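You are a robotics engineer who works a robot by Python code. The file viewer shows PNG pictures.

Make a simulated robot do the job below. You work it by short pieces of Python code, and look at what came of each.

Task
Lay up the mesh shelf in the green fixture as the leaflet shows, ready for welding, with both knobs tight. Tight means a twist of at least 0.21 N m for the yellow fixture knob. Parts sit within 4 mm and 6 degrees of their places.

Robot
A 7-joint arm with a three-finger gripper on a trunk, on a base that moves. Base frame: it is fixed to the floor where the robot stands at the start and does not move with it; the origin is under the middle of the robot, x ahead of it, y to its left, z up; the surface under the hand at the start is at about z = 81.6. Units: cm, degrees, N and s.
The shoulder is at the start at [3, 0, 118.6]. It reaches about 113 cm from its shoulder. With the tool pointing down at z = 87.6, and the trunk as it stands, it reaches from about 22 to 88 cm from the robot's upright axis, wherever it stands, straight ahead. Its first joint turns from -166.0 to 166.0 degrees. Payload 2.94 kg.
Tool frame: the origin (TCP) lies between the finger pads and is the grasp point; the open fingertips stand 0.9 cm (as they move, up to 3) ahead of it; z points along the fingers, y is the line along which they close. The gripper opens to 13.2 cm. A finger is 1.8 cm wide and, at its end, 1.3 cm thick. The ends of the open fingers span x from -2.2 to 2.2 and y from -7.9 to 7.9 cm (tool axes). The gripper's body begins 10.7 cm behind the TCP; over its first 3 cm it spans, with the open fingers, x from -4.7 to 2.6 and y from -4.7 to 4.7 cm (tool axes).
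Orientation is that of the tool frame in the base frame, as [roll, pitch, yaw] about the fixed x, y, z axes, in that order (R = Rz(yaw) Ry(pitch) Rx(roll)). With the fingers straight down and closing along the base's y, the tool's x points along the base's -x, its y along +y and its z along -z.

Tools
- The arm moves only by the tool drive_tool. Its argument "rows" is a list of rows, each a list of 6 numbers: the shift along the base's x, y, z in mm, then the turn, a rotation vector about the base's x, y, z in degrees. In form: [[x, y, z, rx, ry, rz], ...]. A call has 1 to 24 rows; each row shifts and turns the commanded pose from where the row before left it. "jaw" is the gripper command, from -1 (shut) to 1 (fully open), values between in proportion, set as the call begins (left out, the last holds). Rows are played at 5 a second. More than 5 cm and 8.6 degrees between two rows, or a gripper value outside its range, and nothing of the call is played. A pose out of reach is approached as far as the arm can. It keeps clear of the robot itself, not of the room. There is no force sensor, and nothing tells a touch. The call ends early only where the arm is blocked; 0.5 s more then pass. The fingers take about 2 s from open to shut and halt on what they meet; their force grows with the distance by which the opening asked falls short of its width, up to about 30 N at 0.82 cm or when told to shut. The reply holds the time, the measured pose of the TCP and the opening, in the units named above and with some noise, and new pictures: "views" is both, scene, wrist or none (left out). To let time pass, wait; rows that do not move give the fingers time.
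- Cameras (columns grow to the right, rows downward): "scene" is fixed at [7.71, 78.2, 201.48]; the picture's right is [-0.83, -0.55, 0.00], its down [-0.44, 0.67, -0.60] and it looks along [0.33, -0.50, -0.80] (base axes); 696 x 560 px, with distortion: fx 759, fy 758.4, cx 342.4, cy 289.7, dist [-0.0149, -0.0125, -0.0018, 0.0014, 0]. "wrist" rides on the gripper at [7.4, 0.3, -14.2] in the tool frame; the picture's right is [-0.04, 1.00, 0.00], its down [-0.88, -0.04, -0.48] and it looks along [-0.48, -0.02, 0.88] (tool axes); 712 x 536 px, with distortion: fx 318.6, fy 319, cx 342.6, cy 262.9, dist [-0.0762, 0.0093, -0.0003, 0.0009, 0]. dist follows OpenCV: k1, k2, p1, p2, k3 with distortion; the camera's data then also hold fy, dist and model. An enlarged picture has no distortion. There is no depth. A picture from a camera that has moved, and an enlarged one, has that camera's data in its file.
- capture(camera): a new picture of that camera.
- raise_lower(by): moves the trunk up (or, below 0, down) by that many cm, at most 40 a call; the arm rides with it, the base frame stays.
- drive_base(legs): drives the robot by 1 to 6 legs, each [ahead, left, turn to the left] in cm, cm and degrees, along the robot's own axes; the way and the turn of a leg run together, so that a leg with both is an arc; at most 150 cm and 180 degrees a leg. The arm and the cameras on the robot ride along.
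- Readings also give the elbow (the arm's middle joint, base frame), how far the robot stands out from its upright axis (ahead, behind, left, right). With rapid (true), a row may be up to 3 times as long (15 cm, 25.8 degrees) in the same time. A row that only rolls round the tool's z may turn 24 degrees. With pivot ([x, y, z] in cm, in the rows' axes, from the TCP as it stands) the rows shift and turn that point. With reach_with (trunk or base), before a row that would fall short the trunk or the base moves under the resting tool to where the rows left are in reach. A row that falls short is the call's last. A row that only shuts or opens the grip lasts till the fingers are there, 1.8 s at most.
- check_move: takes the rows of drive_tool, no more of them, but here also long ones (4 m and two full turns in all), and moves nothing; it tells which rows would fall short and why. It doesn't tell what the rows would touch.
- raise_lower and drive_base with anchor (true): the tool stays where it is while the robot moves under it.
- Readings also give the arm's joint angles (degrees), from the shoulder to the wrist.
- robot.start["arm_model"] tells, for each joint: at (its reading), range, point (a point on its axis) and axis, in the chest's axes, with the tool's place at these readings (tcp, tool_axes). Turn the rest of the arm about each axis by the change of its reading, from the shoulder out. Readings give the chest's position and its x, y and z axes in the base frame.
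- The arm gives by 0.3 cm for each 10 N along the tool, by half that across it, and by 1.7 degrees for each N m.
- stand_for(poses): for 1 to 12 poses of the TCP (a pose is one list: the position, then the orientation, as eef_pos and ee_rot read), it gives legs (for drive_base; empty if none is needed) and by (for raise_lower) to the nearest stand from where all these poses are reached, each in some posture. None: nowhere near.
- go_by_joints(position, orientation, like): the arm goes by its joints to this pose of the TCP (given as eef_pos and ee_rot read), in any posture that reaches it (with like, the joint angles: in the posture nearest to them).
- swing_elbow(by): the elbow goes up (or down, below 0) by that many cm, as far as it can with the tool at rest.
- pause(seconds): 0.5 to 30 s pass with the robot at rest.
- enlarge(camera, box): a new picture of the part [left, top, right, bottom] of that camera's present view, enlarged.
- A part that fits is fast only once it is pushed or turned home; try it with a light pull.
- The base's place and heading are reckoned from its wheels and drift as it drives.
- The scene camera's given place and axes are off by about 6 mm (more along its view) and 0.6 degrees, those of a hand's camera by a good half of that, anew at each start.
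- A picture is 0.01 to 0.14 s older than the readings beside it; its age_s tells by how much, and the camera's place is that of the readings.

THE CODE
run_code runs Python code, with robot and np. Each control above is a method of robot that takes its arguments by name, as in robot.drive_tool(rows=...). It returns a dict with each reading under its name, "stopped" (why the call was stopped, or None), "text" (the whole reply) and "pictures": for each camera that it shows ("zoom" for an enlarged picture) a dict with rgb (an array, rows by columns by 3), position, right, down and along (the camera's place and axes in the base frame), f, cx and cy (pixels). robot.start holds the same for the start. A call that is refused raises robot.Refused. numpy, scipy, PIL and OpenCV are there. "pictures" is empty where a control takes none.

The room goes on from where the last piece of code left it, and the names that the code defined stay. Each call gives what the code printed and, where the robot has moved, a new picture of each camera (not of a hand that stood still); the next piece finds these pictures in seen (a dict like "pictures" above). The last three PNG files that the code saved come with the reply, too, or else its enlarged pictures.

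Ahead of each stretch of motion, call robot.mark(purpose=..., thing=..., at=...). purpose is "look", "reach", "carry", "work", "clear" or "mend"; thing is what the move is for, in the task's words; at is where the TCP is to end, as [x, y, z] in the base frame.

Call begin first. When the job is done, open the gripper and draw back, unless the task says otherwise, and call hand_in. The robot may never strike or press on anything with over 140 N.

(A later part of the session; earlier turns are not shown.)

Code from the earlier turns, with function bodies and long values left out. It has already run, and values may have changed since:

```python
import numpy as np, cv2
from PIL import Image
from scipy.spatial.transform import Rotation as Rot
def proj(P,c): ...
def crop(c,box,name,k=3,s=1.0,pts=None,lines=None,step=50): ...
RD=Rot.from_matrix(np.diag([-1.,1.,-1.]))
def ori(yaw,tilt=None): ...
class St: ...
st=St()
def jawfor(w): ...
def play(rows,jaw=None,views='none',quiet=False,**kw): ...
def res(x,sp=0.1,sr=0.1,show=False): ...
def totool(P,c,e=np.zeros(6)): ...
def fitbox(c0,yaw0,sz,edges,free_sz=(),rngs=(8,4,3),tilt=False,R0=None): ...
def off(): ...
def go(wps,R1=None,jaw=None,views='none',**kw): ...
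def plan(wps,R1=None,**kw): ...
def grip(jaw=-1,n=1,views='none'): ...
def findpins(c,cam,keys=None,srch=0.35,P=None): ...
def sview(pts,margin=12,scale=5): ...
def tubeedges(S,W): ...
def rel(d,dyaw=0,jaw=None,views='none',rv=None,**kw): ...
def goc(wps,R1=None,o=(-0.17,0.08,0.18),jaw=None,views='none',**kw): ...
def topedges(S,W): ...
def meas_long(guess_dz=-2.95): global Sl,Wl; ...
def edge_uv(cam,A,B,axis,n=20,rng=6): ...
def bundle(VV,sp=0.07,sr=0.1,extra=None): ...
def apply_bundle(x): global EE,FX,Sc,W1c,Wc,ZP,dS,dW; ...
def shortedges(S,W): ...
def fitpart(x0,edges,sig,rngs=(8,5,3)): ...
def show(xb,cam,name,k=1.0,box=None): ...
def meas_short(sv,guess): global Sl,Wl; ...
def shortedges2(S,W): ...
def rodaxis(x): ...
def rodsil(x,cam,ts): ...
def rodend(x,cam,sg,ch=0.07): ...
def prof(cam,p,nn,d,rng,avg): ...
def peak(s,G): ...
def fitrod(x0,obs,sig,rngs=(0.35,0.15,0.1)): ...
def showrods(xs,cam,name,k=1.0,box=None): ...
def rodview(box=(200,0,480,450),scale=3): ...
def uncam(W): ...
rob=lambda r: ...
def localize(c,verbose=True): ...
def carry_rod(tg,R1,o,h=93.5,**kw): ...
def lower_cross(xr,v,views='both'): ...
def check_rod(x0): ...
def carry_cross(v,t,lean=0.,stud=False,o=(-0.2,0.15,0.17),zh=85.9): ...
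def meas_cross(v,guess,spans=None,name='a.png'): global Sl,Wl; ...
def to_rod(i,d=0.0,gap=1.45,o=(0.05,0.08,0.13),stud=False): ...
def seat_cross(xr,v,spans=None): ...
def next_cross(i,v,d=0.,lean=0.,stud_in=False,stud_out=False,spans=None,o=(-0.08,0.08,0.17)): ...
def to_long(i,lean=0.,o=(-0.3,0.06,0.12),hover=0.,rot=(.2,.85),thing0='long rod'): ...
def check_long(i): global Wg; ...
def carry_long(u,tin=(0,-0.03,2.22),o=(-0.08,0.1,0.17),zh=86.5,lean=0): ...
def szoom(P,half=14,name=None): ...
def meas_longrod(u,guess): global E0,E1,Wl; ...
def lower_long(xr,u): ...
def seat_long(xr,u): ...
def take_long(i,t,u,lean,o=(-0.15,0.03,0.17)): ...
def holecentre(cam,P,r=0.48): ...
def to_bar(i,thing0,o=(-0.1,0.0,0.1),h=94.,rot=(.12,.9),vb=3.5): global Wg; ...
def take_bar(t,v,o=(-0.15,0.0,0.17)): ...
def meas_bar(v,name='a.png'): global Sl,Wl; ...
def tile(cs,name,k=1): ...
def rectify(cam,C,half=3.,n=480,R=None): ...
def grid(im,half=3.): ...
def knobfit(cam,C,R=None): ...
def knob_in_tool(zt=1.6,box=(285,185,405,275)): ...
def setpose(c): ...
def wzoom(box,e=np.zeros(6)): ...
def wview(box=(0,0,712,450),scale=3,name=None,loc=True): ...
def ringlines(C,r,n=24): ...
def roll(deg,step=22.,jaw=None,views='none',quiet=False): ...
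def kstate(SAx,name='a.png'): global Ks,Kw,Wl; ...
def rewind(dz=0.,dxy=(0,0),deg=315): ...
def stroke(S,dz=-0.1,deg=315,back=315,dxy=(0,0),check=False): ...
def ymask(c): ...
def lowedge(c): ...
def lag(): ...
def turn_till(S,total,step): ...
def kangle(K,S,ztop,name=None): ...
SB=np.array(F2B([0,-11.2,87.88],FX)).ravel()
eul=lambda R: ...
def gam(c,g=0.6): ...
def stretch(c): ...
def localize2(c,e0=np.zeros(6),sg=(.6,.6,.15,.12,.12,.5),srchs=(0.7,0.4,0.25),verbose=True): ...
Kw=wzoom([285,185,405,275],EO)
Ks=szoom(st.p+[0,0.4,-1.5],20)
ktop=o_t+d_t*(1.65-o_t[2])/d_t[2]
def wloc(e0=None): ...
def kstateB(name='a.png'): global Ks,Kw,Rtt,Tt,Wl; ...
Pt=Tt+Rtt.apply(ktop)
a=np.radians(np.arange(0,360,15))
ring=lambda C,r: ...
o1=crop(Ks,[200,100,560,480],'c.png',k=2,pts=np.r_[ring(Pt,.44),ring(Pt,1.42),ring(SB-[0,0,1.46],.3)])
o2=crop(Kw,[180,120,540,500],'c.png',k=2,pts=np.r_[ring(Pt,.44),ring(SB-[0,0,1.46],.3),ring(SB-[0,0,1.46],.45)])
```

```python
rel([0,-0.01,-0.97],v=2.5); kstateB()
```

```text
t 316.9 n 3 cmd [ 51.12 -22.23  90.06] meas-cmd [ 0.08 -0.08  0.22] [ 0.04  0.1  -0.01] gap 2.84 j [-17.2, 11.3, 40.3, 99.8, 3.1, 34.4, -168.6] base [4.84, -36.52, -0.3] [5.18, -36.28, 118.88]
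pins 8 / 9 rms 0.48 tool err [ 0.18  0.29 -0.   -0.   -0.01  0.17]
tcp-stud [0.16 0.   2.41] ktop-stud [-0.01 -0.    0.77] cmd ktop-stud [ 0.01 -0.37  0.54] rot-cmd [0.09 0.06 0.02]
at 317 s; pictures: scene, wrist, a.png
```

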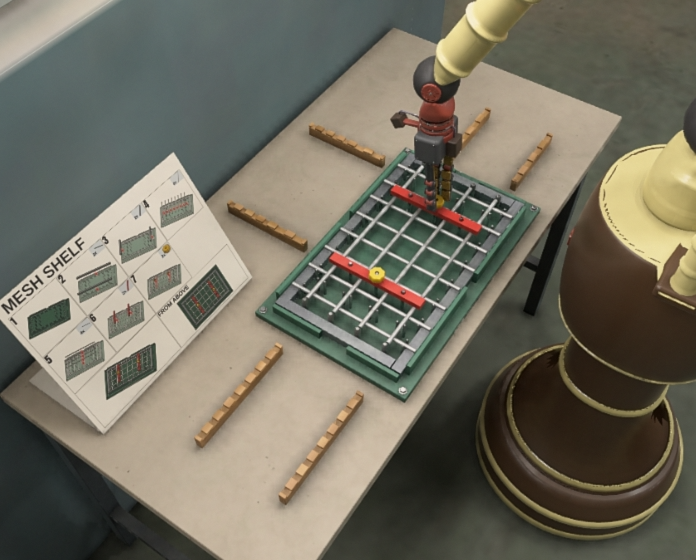

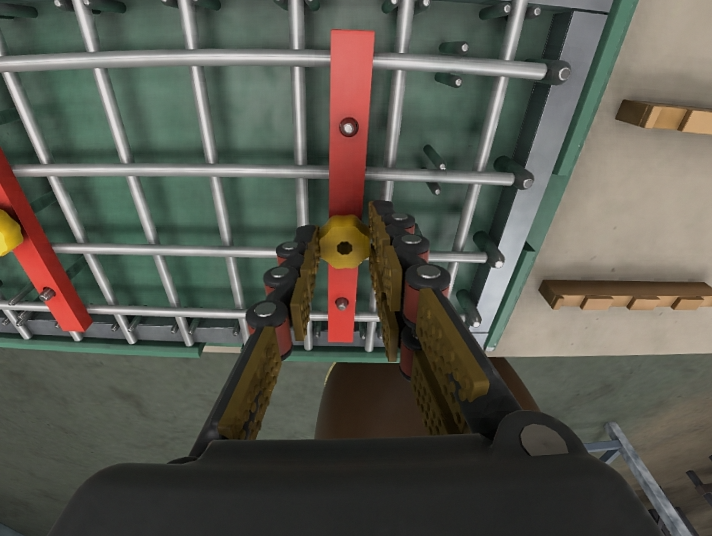

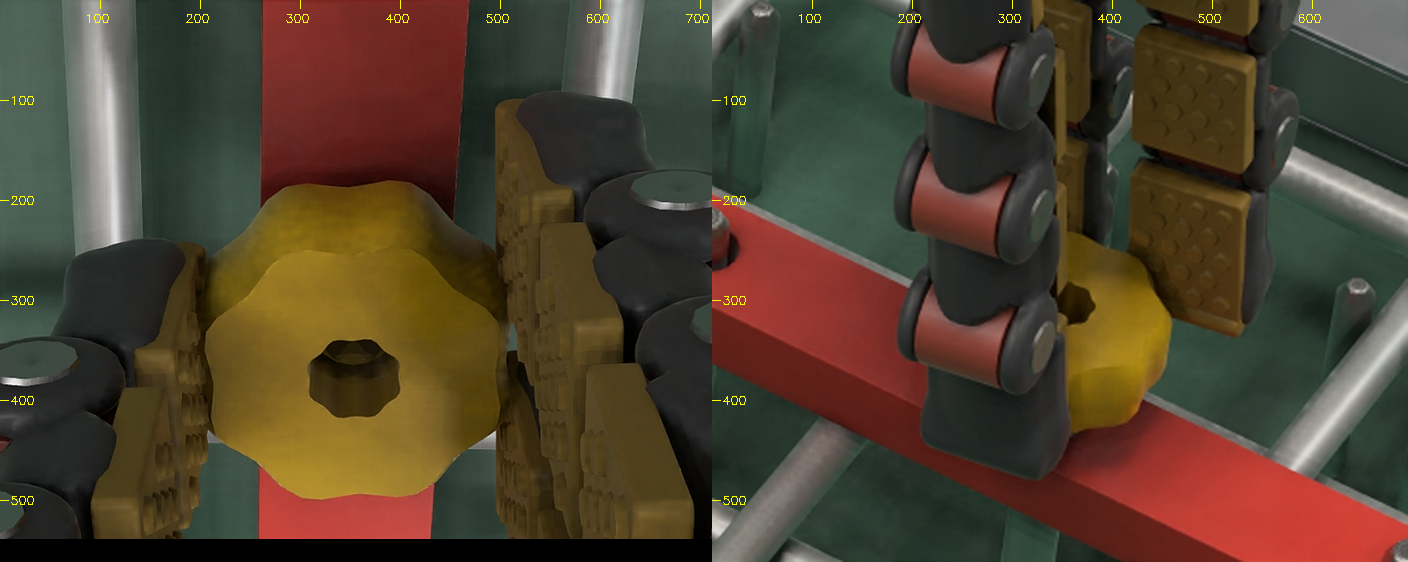

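```python
def spin(deg,dz=0.,step=8.4):
    n=int(np.ceil(deg/step+1)); w=np.r_[.5,np.ones(n-2),.5]; w=w/w.sum()*deg
    R=st.R; out=[]
    for a in w:
        R2=Rot.from_euler('z',-a,degrees=True)*R
        d=R.apply(ktop)-R2.apply(ktop)+[0,0,dz*a/deg]; out.append(np.r_[d*10,0,0,-a]); R=R2
    return play(out)
robot.mark(purpose='work',thing='yellow knob on the right stud: screw it down',at=[50.95,-21.9,90.0])
spin(168,dz=0.05); kstateB()
```

```text
t 321.5 n 21 cmd [ 50.78 -22.28  90.11] meas-cmd [-0.15 -0.11  0.34] [-0.05  0.4  -0.1 ] gap 2.84 j [-18.5, 10.1, 34.9, 112.7, -1.1, 16.6, 4.3] base [4.84, -36.52, -0.3] [5.02, -36.3, 118.73]
pins 13 / 15 rms 0.5 tool err [ 0.16  0.45 -0.03  0.02  0.01  0.26]
tcp-stud [-0.13 -0.03  2.35] ktop-stud [0.02 0.02 0.71] cmd ktop-stud [ 0.01 -0.37  0.59] rot-cmd [-0.08  0.44  0.26]
at 322 s; pictures: scene, wrist, a.png
```

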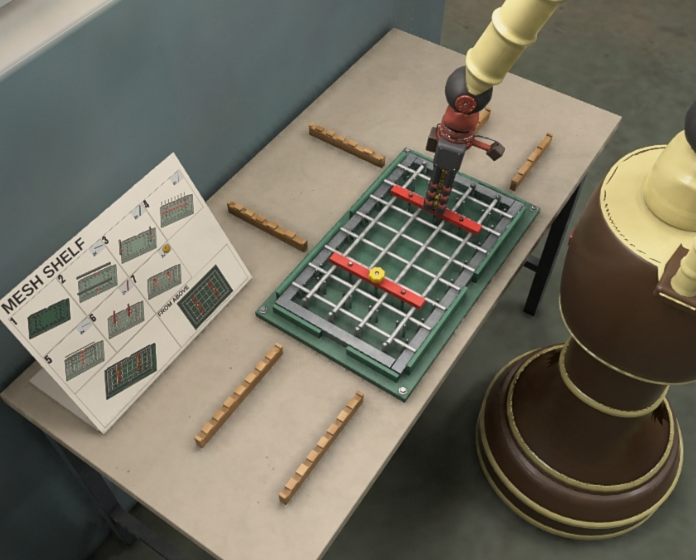

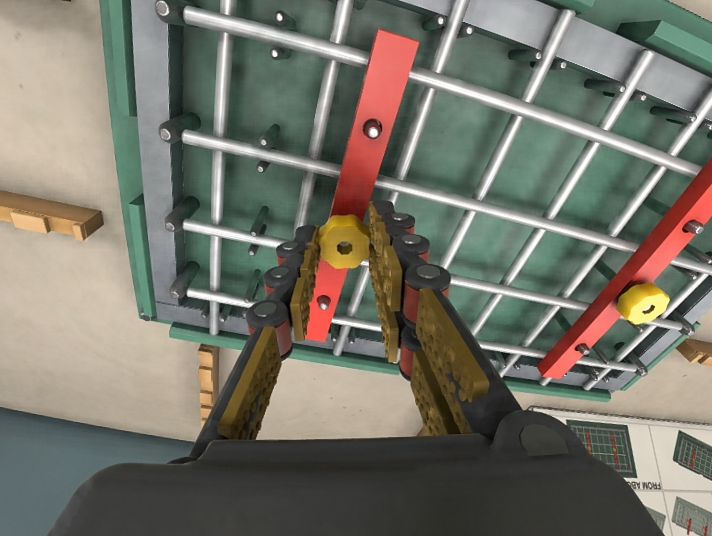

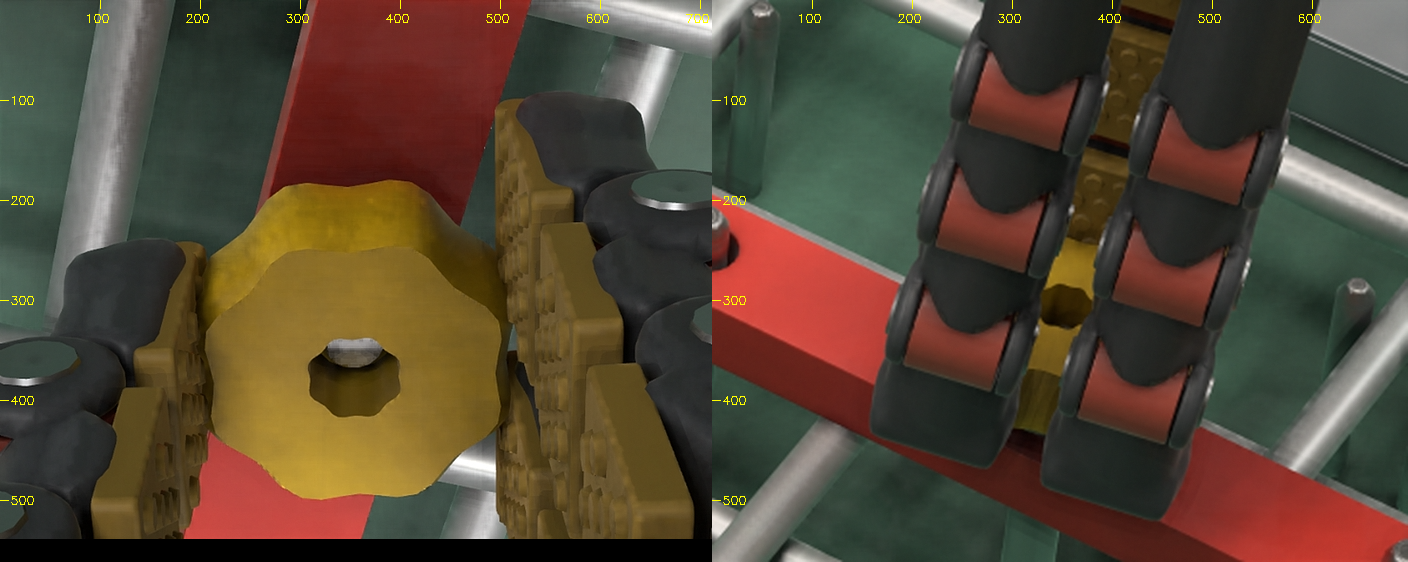

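```python
spin(156,dz=0.05); kstateB('b.png')
rel([0,0,0.5],v=2.5); kstateB()
```

```text
t 325.8 n 20 cmd [ 51.08 -22.13  90.16] meas-cmd [-0.04 -0.13  0.16] [ 0.46 -0.01  0.36] gap 2.84 j [-19.2, 11.0, 41.3, 99.3, -2.6, 33.7, 162.0] base [4.84, -36.52, -0.3] [5.09, -36.19, 119.2]
pins 9 / 9 rms 0.33 tool err [ 0.3   0.52 -0.   -0.01 -0.02  0.17]
tcp-stud [0.13 0.07 2.26] ktop-stud [-0.   -0.03  0.62] cmd ktop-stud [ 0.01 -0.37  0.64] rot-cmd [ 0.5  -0.05  0.37]
t 326.4 n 2 cmd [ 51.08 -22.13  90.66] meas-cmd [-0.04 -0.13 -0.34] [ 0.46 -0.01  0.36] gap 2.84 j [-19.2, 10.8, 41.3, 99.5, -2.6, 33.7, 162.0] base [4.84, -36.52, -0.3] [5.14, -36.12, 118.96]
pins 10 / 10 rms 0.54 tool err [ 0.3   0.52  0.   -0.01 -0.03  0.13]
tcp-stud [0.13 0.07 2.26] ktop-stud [-0.   -0.03  0.62] cmd ktop-stud [ 0.01 -0.37  1.14] rot-cmd [ 0.48 -0.03  0.33]
at 326 s; pictures: scene, wrist, b.png, a.png
```

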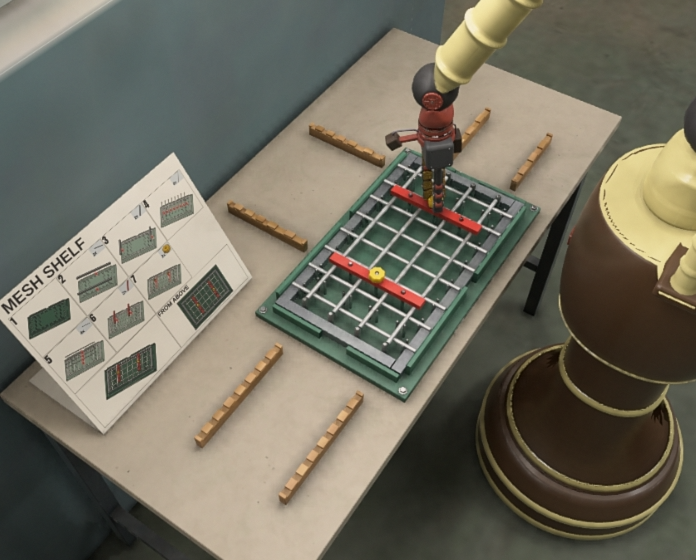

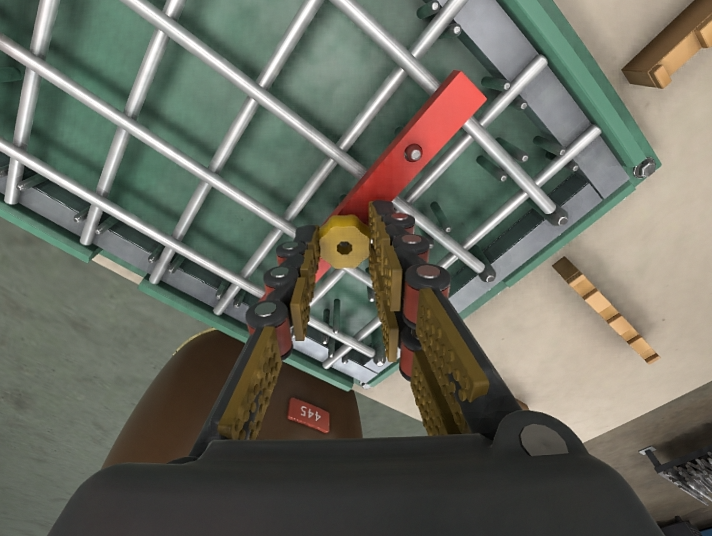

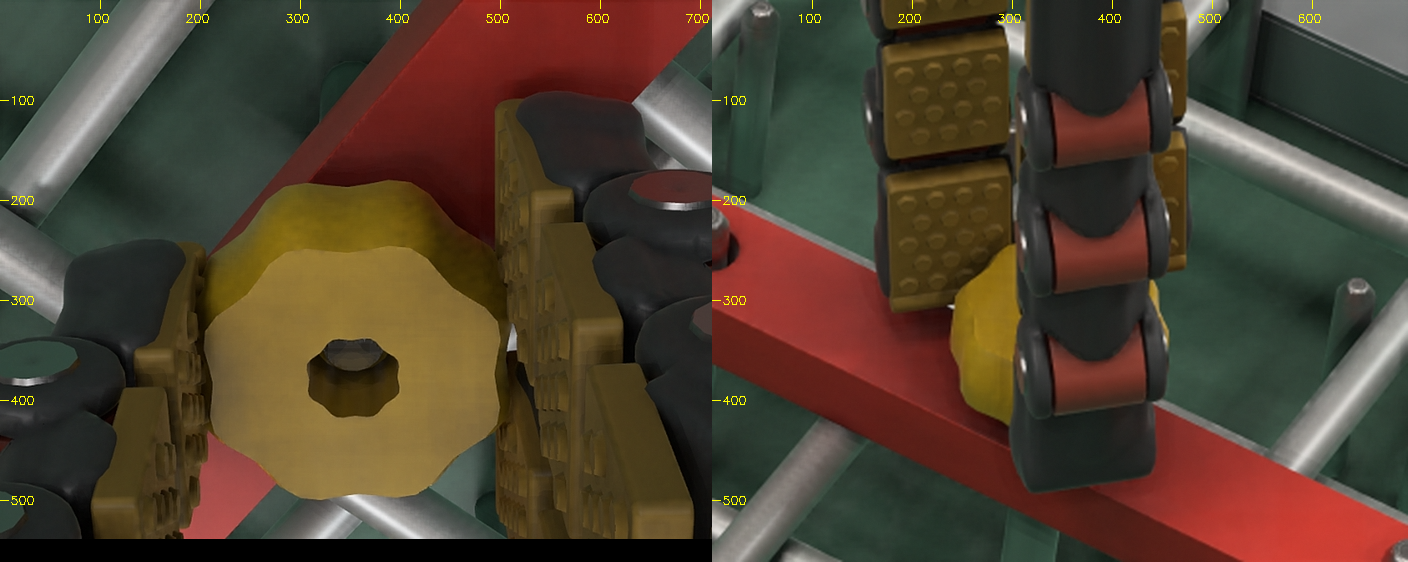

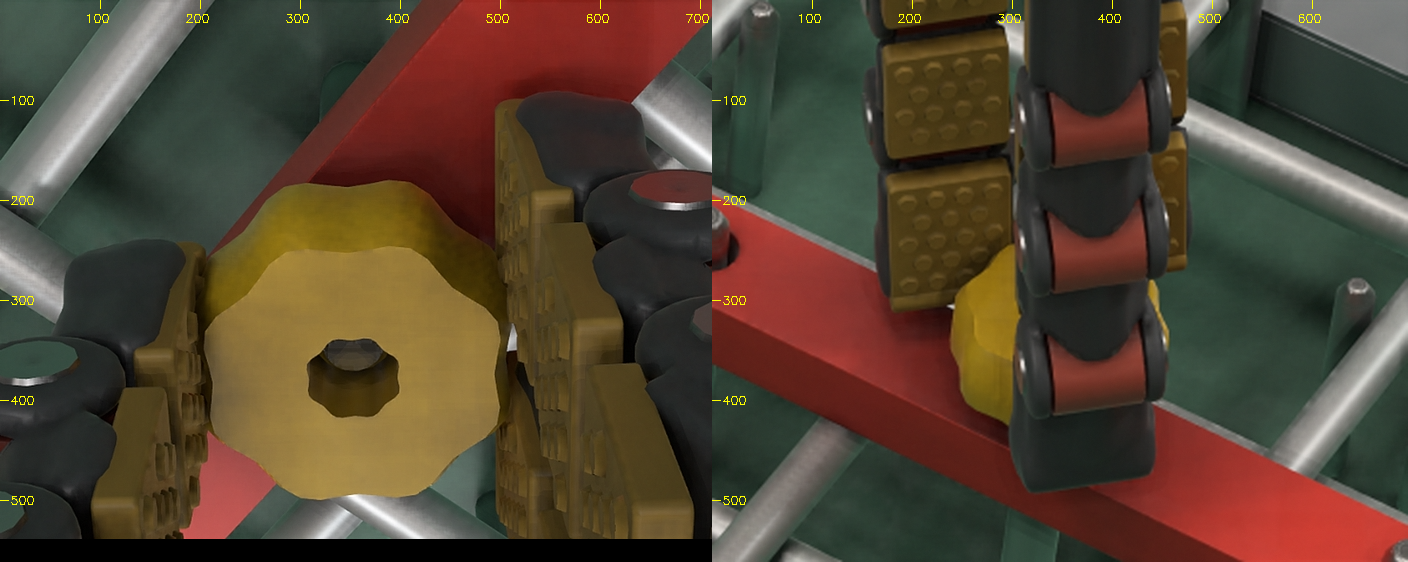

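```python
play([[0,0,-3.5,0,0,0]],jaw=jawfor(4.2))
if st.last['finger_gap']<3.8: grip(jawfor(4.2))
Rv=ori(183-324); tgt=np.array([SB[0]+0.0,SB[1]-0.38,90.25])
r0=np.r_[(tgt-st.p)*10,(Rv*st.R.inv()).as_rotvec(degrees=True)]; print(r0)
n=15; w=np.r_[.5,np.ones(n-2),.5]; w=w/w.sum()*315
play(np.r_[[r0],np.c_[np.zeros((n,5)),w]])
kstateB()
```

```text
t 327.5 n 1 cmd [ 51.08 -22.13  90.31] meas-cmd [ 0.03 -0.22 -0.28] [ 0.09 -0.19  0.1 ] gap 4.2 j [-19.4, 11.0, 41.5, 99.5, -3.6, 33.3, 163.1] base [4.84, -36.53, -0.3] [5.28, -36.32, 119.1]
[-1.44 -1.21 -0.61  3.74 -4.7  -0.  ]
t 331.1 n 16 cmd [ 50.93 -22.25  90.25] meas-cmd [-0.02 -0.09 -0.45] [ 0.08 -0.21  0.4 ] gap 4.2 j [-18.3, 7.8, 42.8, 103.5, -0.2, 25.5, -156.0] base [4.84, -36.52, -0.3] [5.28, -36.33, 119.1]
pins 13 / 13 rms 0.43 tool err [ 0.27  0.37  0.02 -0.    0.01  0.12]
tcp-stud [-0.03  0.02  1.97] ktop-stud [-0.02  0.01  0.32] cmd ktop-stud [-0.   -0.38  0.72] rot-cmd [-0.16 -0.22  0.48]
at 331 s; pictures: scene, wrist, a.png
```

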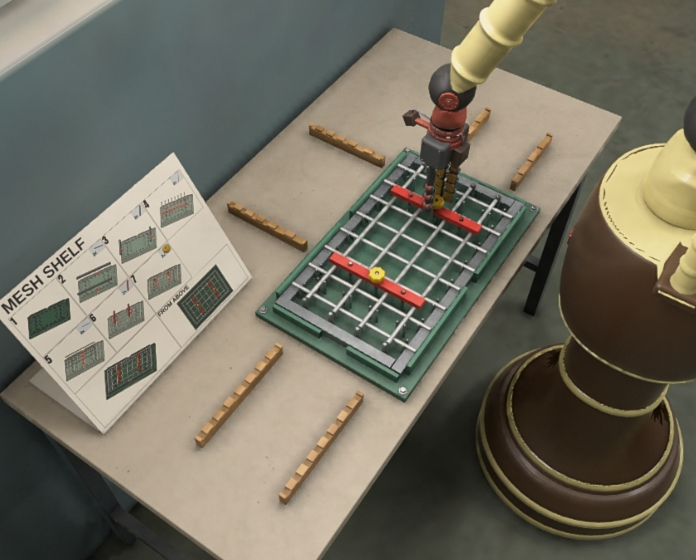

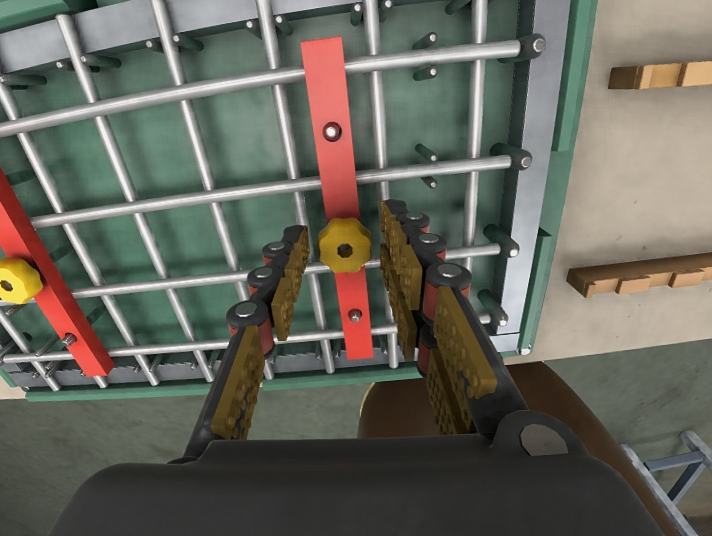

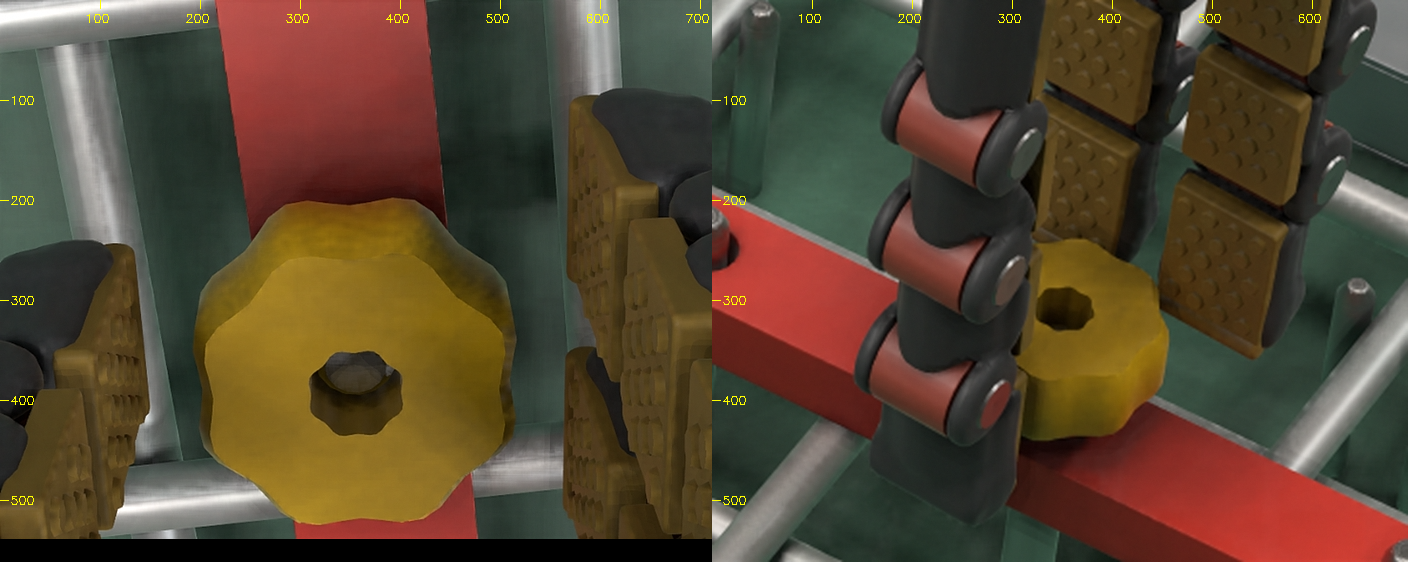

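```python
grip(-1)
if st.last['finger_gap']>3.2: grip(-1)
kstateB('b.png'); roll(315); kstateB()
```

```text
t 332.3 n 1 cmd [ 50.93 -22.25  90.25] meas-cmd [-0.   -0.11 -0.48] [-0.11 -0.09  0.2 ] gap 2.86 j [-18.3, 7.9, 42.7, 103.4, -0.1, 25.6, -155.9] base [4.84, -36.52, -0.3] [5.29, -36.29, 119.1]
pins 13 / 13 rms 0.63 tool err [ 0.27  0.36 -0.    0.05  0.01  0.15]
tcp-stud [-0.01 -0.    1.92] ktop-stud [-0.01 -0.01  0.27] cmd ktop-stud [-0.   -0.38  0.72] rot-cmd [-0.13 -0.14  0.27]
t 335.9 n 16 cmd [ 50.93 -22.25  90.25] meas-cmd [-0.04 -0.05 -0.36] [ 0.34 -0.11 -0.2 ] gap 2.86 j [-18.0, 7.9, 42.9, 103.4, 0.9, 25.3, 158.1] base [4.84, -36.52, -0.3] [5.24, -36.16, 119.26]
pins 12 / 13 rms 0.3 tool err [ 0.3   0.45 -0.07  0.   -0.03  0.16]
tcp-stud [-0.   -0.03  1.8 ] ktop-stud [ 0.01 -0.02  0.15] cmd ktop-stud [ 0.   -0.38  0.72] rot-cmd [ 0.37 -0.21  0.02]
at 336 s; pictures: scene, wrist, b.png, a.png
```

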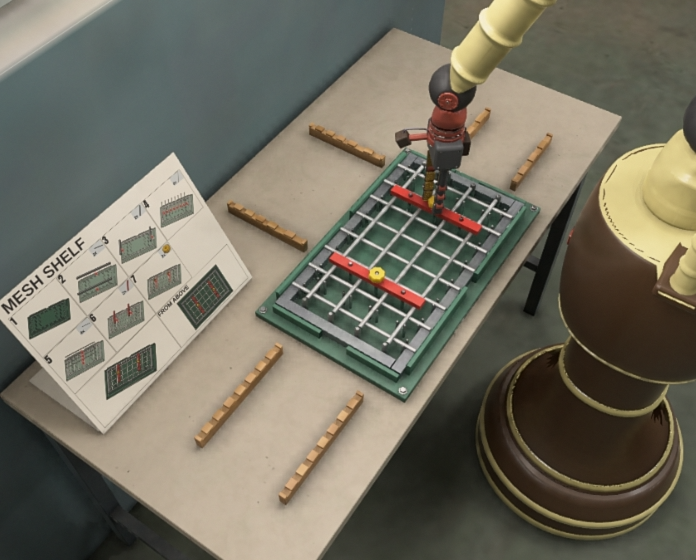

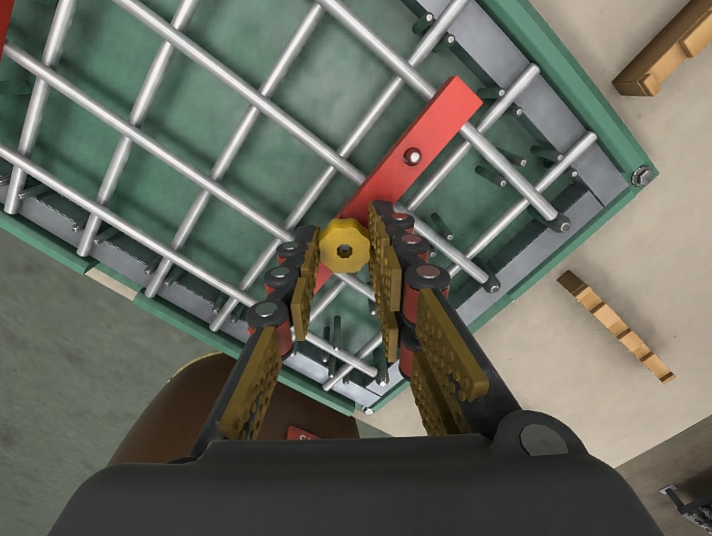

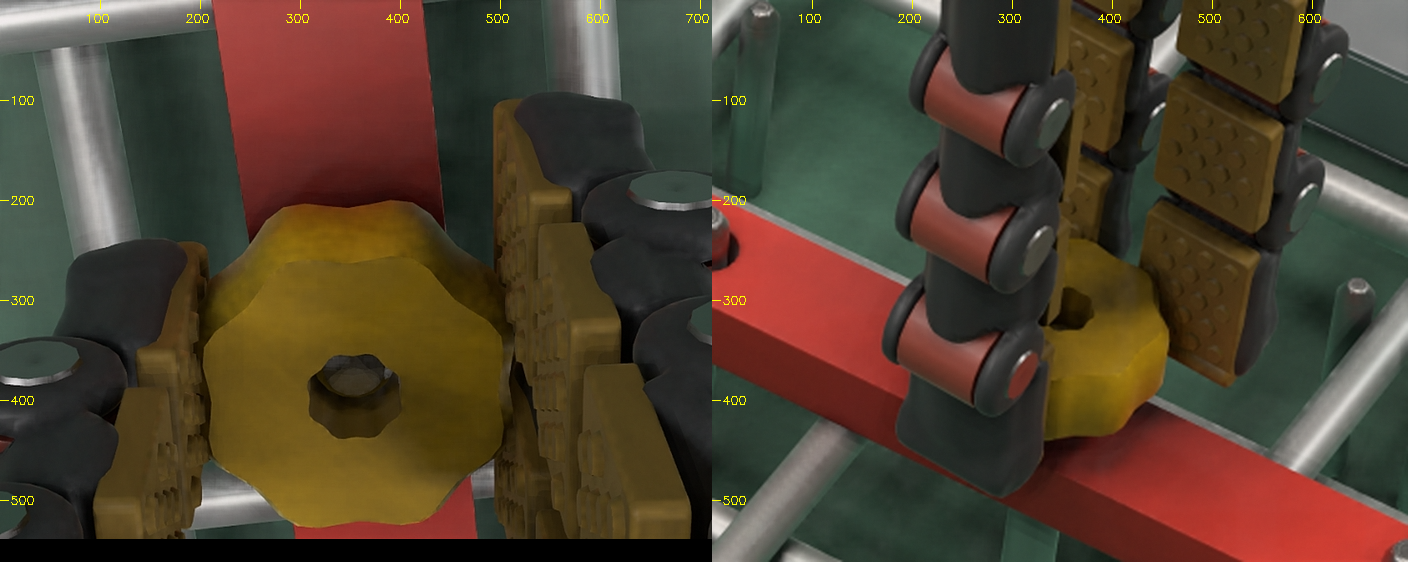

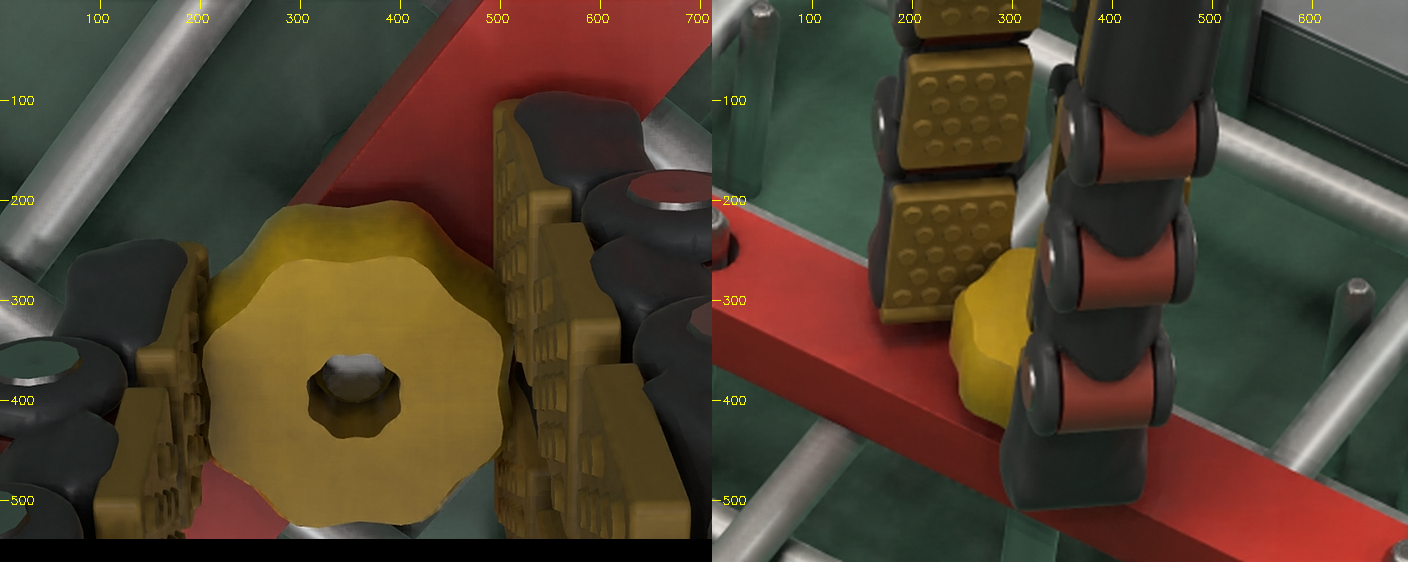

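```python
def strokeB(dz=0.,deg=315,back=315,dxy=(0,0)):
    rewind(dz=dz,dxy=dxy,deg=back)
    grip(-1)
    if st.last['finger_gap']>3.2: grip(-1)
    kstateB('b.png')
    assert Tt[2]-SB[2]>1.68
    roll(deg); kstateB('a.png')
strokeB(dz=0.04)
```

```text
t 336.9 n 1 cmd [ 50.93 -22.25  90.29] meas-cmd [ 0.07 -0.15 -0.18] [ 0.28 -0.03 -0.3 ] gap 4.04 j [-18.0, 7.9, 42.7, 103.3, 0.7, 25.8, 158.4] base [4.84, -36.53, -0.3] [5.33, -36.21, 119.07]
t 340.3 n 15 cmd [ 50.93 -22.25  90.29] meas-cmd [-0.11 -0.21 -0.23] [-0.07  0.31  0.3 ] gap 4.04 j [-18.1, 8.4, 42.0, 103.6, 0.4, 26.0, -156.7] base [4.84, -36.52, -0.3] [5.32, -36.23, 119.07]
t 341.5 n 1 cmd [ 50.93 -22.25  90.29] meas-cmd [-0.08 -0.16 -0.22] [ 0.3  -0.03  0.3 ] gap 2.89 j [-18.0, 8.2, 42.1, 103.8, 0.9, 25.6, -157.1] base [4.84, -36.52, -0.3] [5.28, -36.17, 119.07]
pins 10 / 11 rms 0.35 tool err [ 0.21  0.32  0.05  0.03 -0.01  0.14]
tcp-stud [-0.   -0.03  2.02] ktop-stud [-0.   -0.02  0.37] cmd ktop-stud [-0.   -0.38  0.76] rot-cmd [ 0.37 -0.09  0.26]
t 345.1 n 16 cmd [ 50.93 -22.25  90.29] meas-cmd [-0.05 -0.04 -0.37] [0.36 0.03 0.2 ] gap 2.84 j [-18.0, 8.2, 42.1, 103.8, 0.9, 25.5, 157.7] base [4.84, -36.52, -0.3] [5.31, -36.17, 119.08]
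pins 12 / 13 rms 0.29 tool err [ 0.24  0.48 -0.08  0.01 -0.01  0.21]
tcp-stud [ 0.01 -0.01  1.91] ktop-stud [ 0.01 -0.01  0.26] cmd ktop-stud [ 0.   -0.38  0.76] rot-cmd [ 0.2  -0.07  0.36]
at 345 s; pictures: scene, wrist, b.png, a.png
```

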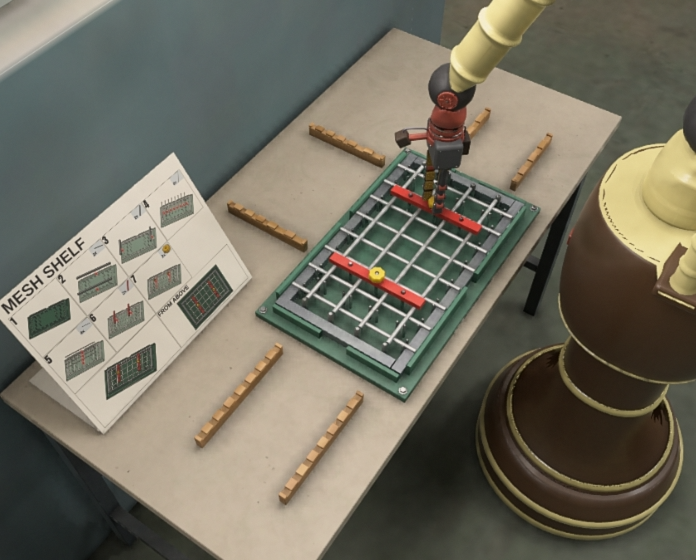

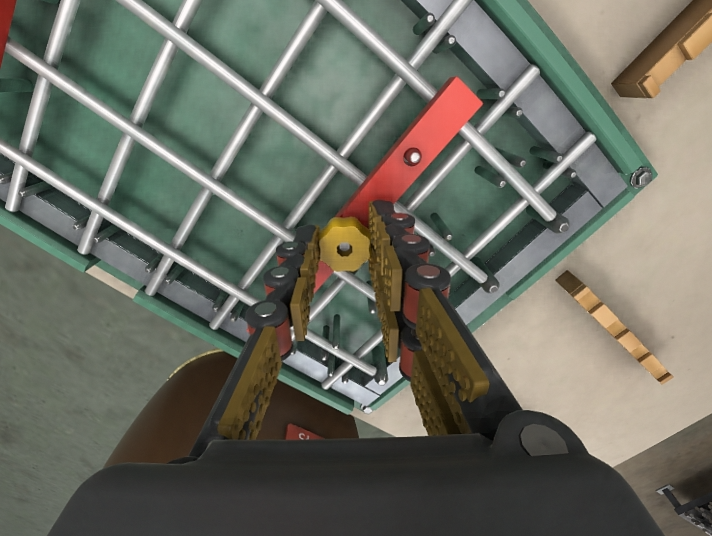

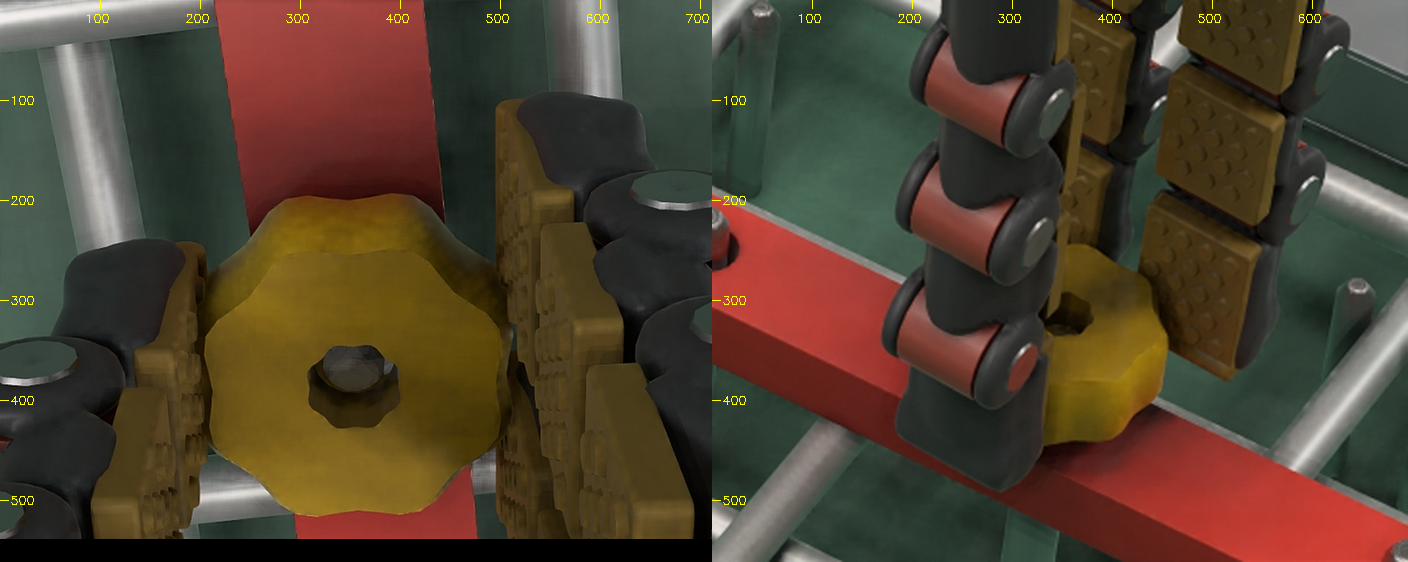

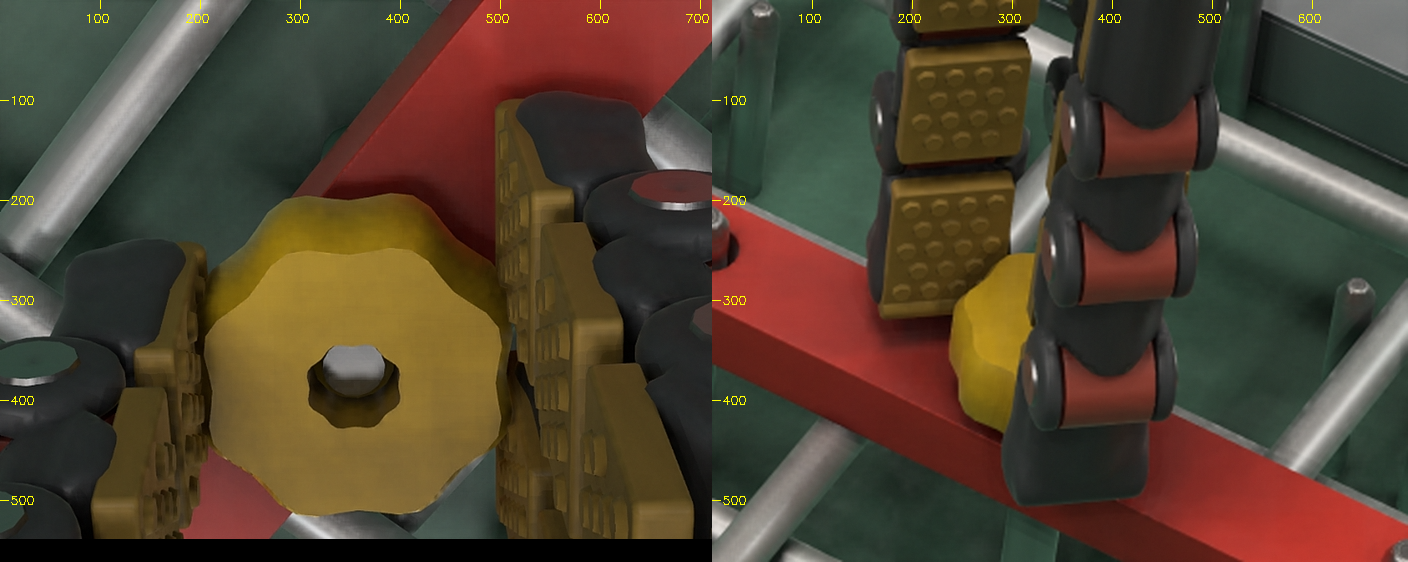

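```python
strokeB(dz=-0.1)
```

```text
t 346.2 n 1 cmd [ 50.93 -22.25  90.19] meas-cmd [ 0.03 -0.23 -0.29] [0.22 0.05 0.2 ] gap 4.08 j [-18.0, 8.3, 42.0, 103.7, 0.7, 25.7, 157.9] base [4.84, -36.53, -0.3] [5.38, -36.39, 119.14]
t 349.6 n 15 cmd [ 50.93 -22.25  90.19] meas-cmd [-0.   -0.11 -0.2 ] [-0.   0.   0.4] gap 4.08 j [-18.3, 8.8, 41.6, 103.9, -0.2, 25.5, -156.0] base [4.84, -36.52, -0.3] [5.37, -36.41, 119.14]
t 350.8 n 1 cmd [ 50.93 -22.25  90.19] meas-cmd [-0.05 -0.11 -0.16] [-0.19  0.12 -0.2 ] gap 2.86 j [-18.3, 8.7, 41.6, 103.9, -0.2, 25.7, -155.6] base [4.84, -36.52, -0.3] [5.36, -36.35, 119.14]
pins 11 / 11 rms 0.31 tool err [ 0.37  0.36 -0.01  0.02  0.01  0.07]
tcp-stud [-0.01 -0.    1.92] ktop-stud [-0.01 -0.01  0.27] cmd ktop-stud [-0.   -0.38  0.66] rot-cmd [-0.24  0.07  0.02]
t 354.4 n 16 cmd [ 50.93 -22.25  90.19] meas-cmd [ 0.05  0.02 -0.41] [ 0.36  0.03 -0.1 ] gap 2.86 j [-18.0, 8.4, 42.0, 103.9, 1.0, 25.3, 158.1] base [4.84, -36.53, -0.3] [5.32, -36.03, 119.2]
pins 12 / 12 rms 0.45 tool err [ 0.41  0.33 -0.18  0.01 -0.01  0.23]
tcp-stud [ 0.   -0.02  1.83] ktop-stud [ 0.01 -0.01  0.18] cmd ktop-stud [ 0.   -0.38  0.66] rot-cmd [ 0.34 -0.05 -0.04]
at 354 s; pictures: scene, wrist, b.png, a.png
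```

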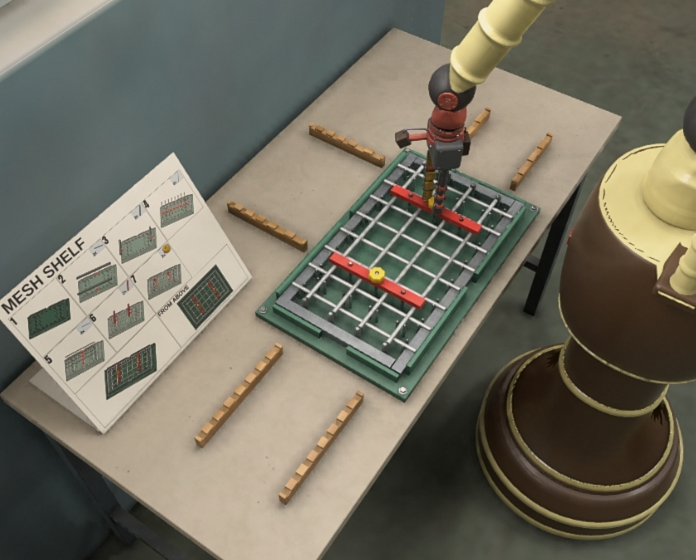

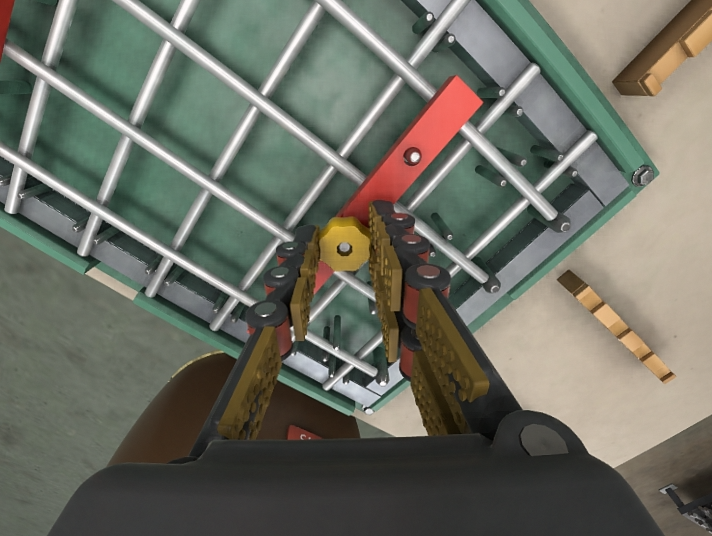

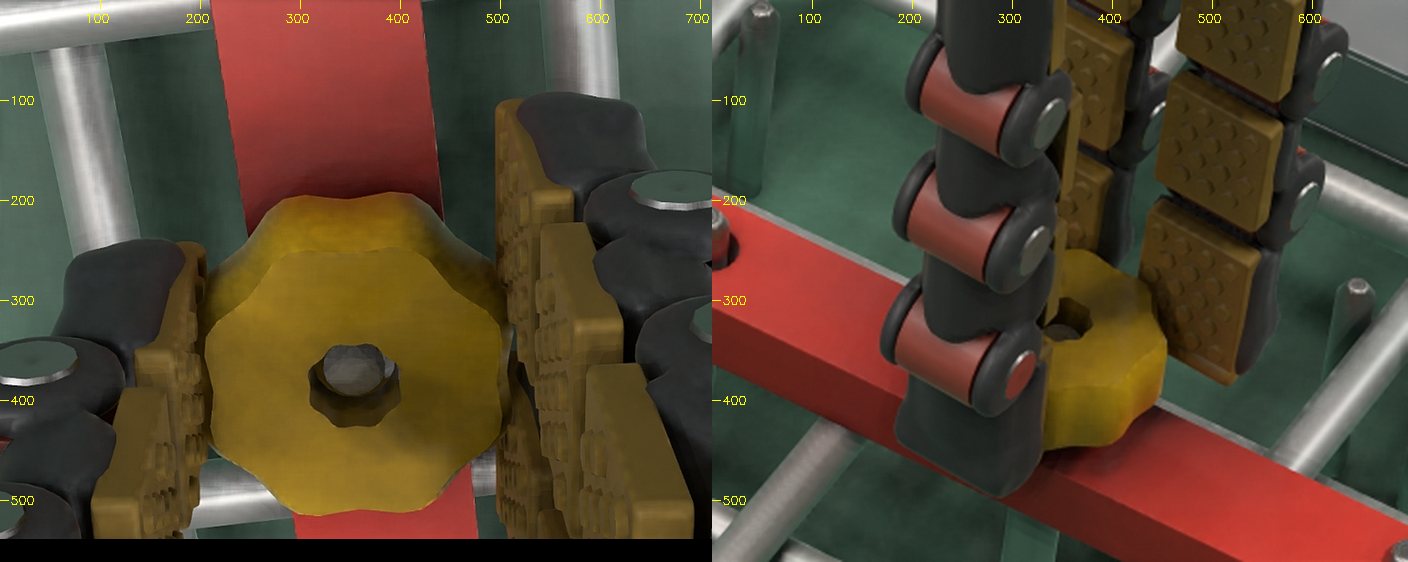

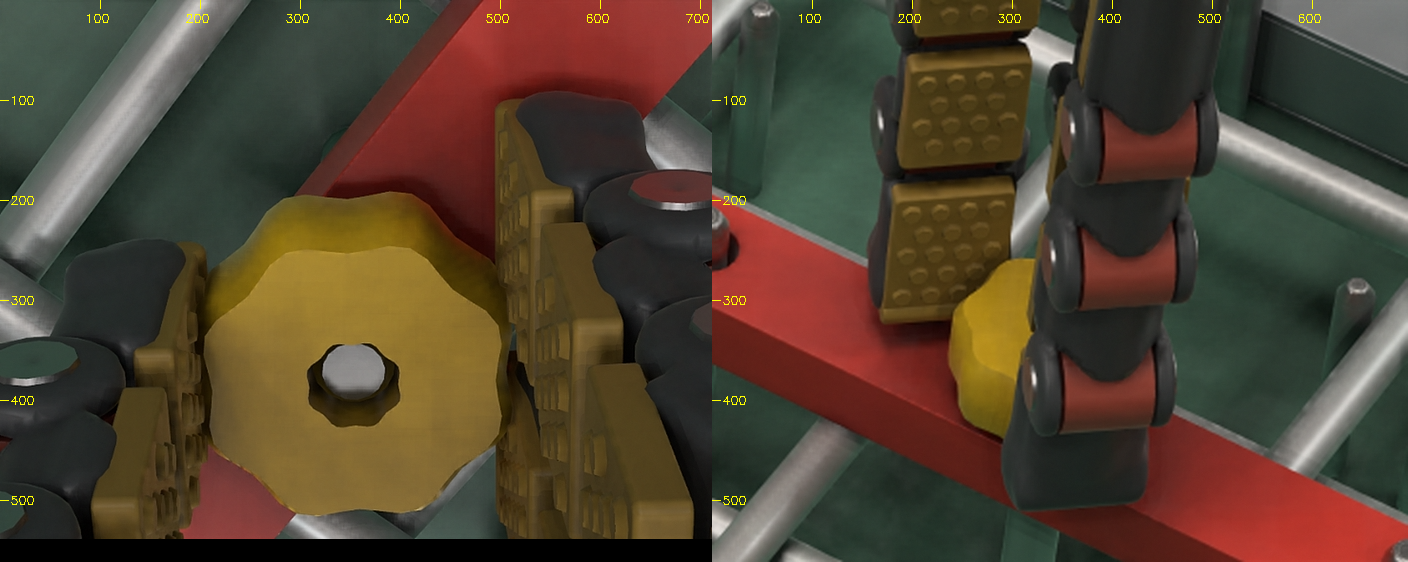

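```python
strokeB(dz=-0.1,deg=235)
def kslip(zt=88.1):
    p=kangle(Kw,SB,zt); yaw=(Rtt*RD.inv()).as_euler('zyx',degrees=True)[0]
    print('knob fit',p,'hand yaw',round(yaw,2),'slip',round((p[3]-yaw)%45-22.5,2))
kslip(88.15)
```

```text
t 355.4 n 1 cmd [ 50.93 -22.25  90.09] meas-cmd [-0.01 -0.26 -0.23] [ 0.22  0.05 -0.2 ] gap 4.09 j [-18.0, 8.6, 41.9, 103.8, 0.7, 25.4, 158.4] base [4.84, -36.53, -0.3] [5.24, -36.23, 119.08]
t 358.9 n 15 cmd [ 50.93 -22.25  90.09] meas-cmd [-0.1  -0.22 -0.1 ] [-0.02 -0.2   0.1 ] gap 4.09 j [-18.2, 8.5, 41.7, 104.0, -0.1, 25.3, -156.0] base [4.84, -36.52, -0.3] [5.22, -36.26, 119.08]
t 359.9 n 1 cmd [ 50.93 -22.25  90.09] meas-cmd [ 0.08 -0.23 -0.25] [-0.11 -0.09 -0.3 ] gap 2.84 j [-18.2, 8.8, 41.7, 103.8, 0.0, 25.5, -155.8] base [4.84, -36.52, -0.2] [5.2, -36.27, 119.11]
pins 10 / 12 rms 0.52 tool err [0.28 0.37 0.09 0.05 0.01 0.19]
tcp-stud [ 0.08 -0.01  1.83] ktop-stud [ 0.08 -0.01  0.18] cmd ktop-stud [-0.   -0.38  0.56] rot-cmd [-0.11 -0.04 -0.07]
t 362.7 n 12 cmd [ 50.93 -22.25  90.09] meas-cmd [-0.18  0.06 -0.31] [ 0.44  0.24 -0.1 ] gap 2.84 j [-18.0, 8.7, 41.9, 103.8, 1.4, 25.5, 77.6] base [4.84, -36.52, -0.2] [5.13, -36.07, 119.11]
pins 6 / 7 rms 0.3 tool err [ 0.33  0.54 -0.07  0.01 -0.01  0.1 ]
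tcp-stud [-0.03  0.07  1.77] ktop-stud [-0.04  0.09  0.12] cmd ktop-stud [ 0.   -0.38  0.56] rot-cmd [ 0.51  0.15 -0.  ]
knob fit [-0.03  0.1   1.49  6.4   0.07] hand yaw -61.0 slip -0.1
at 363 s; pictures: scene, wrist, b.png, a.png
```

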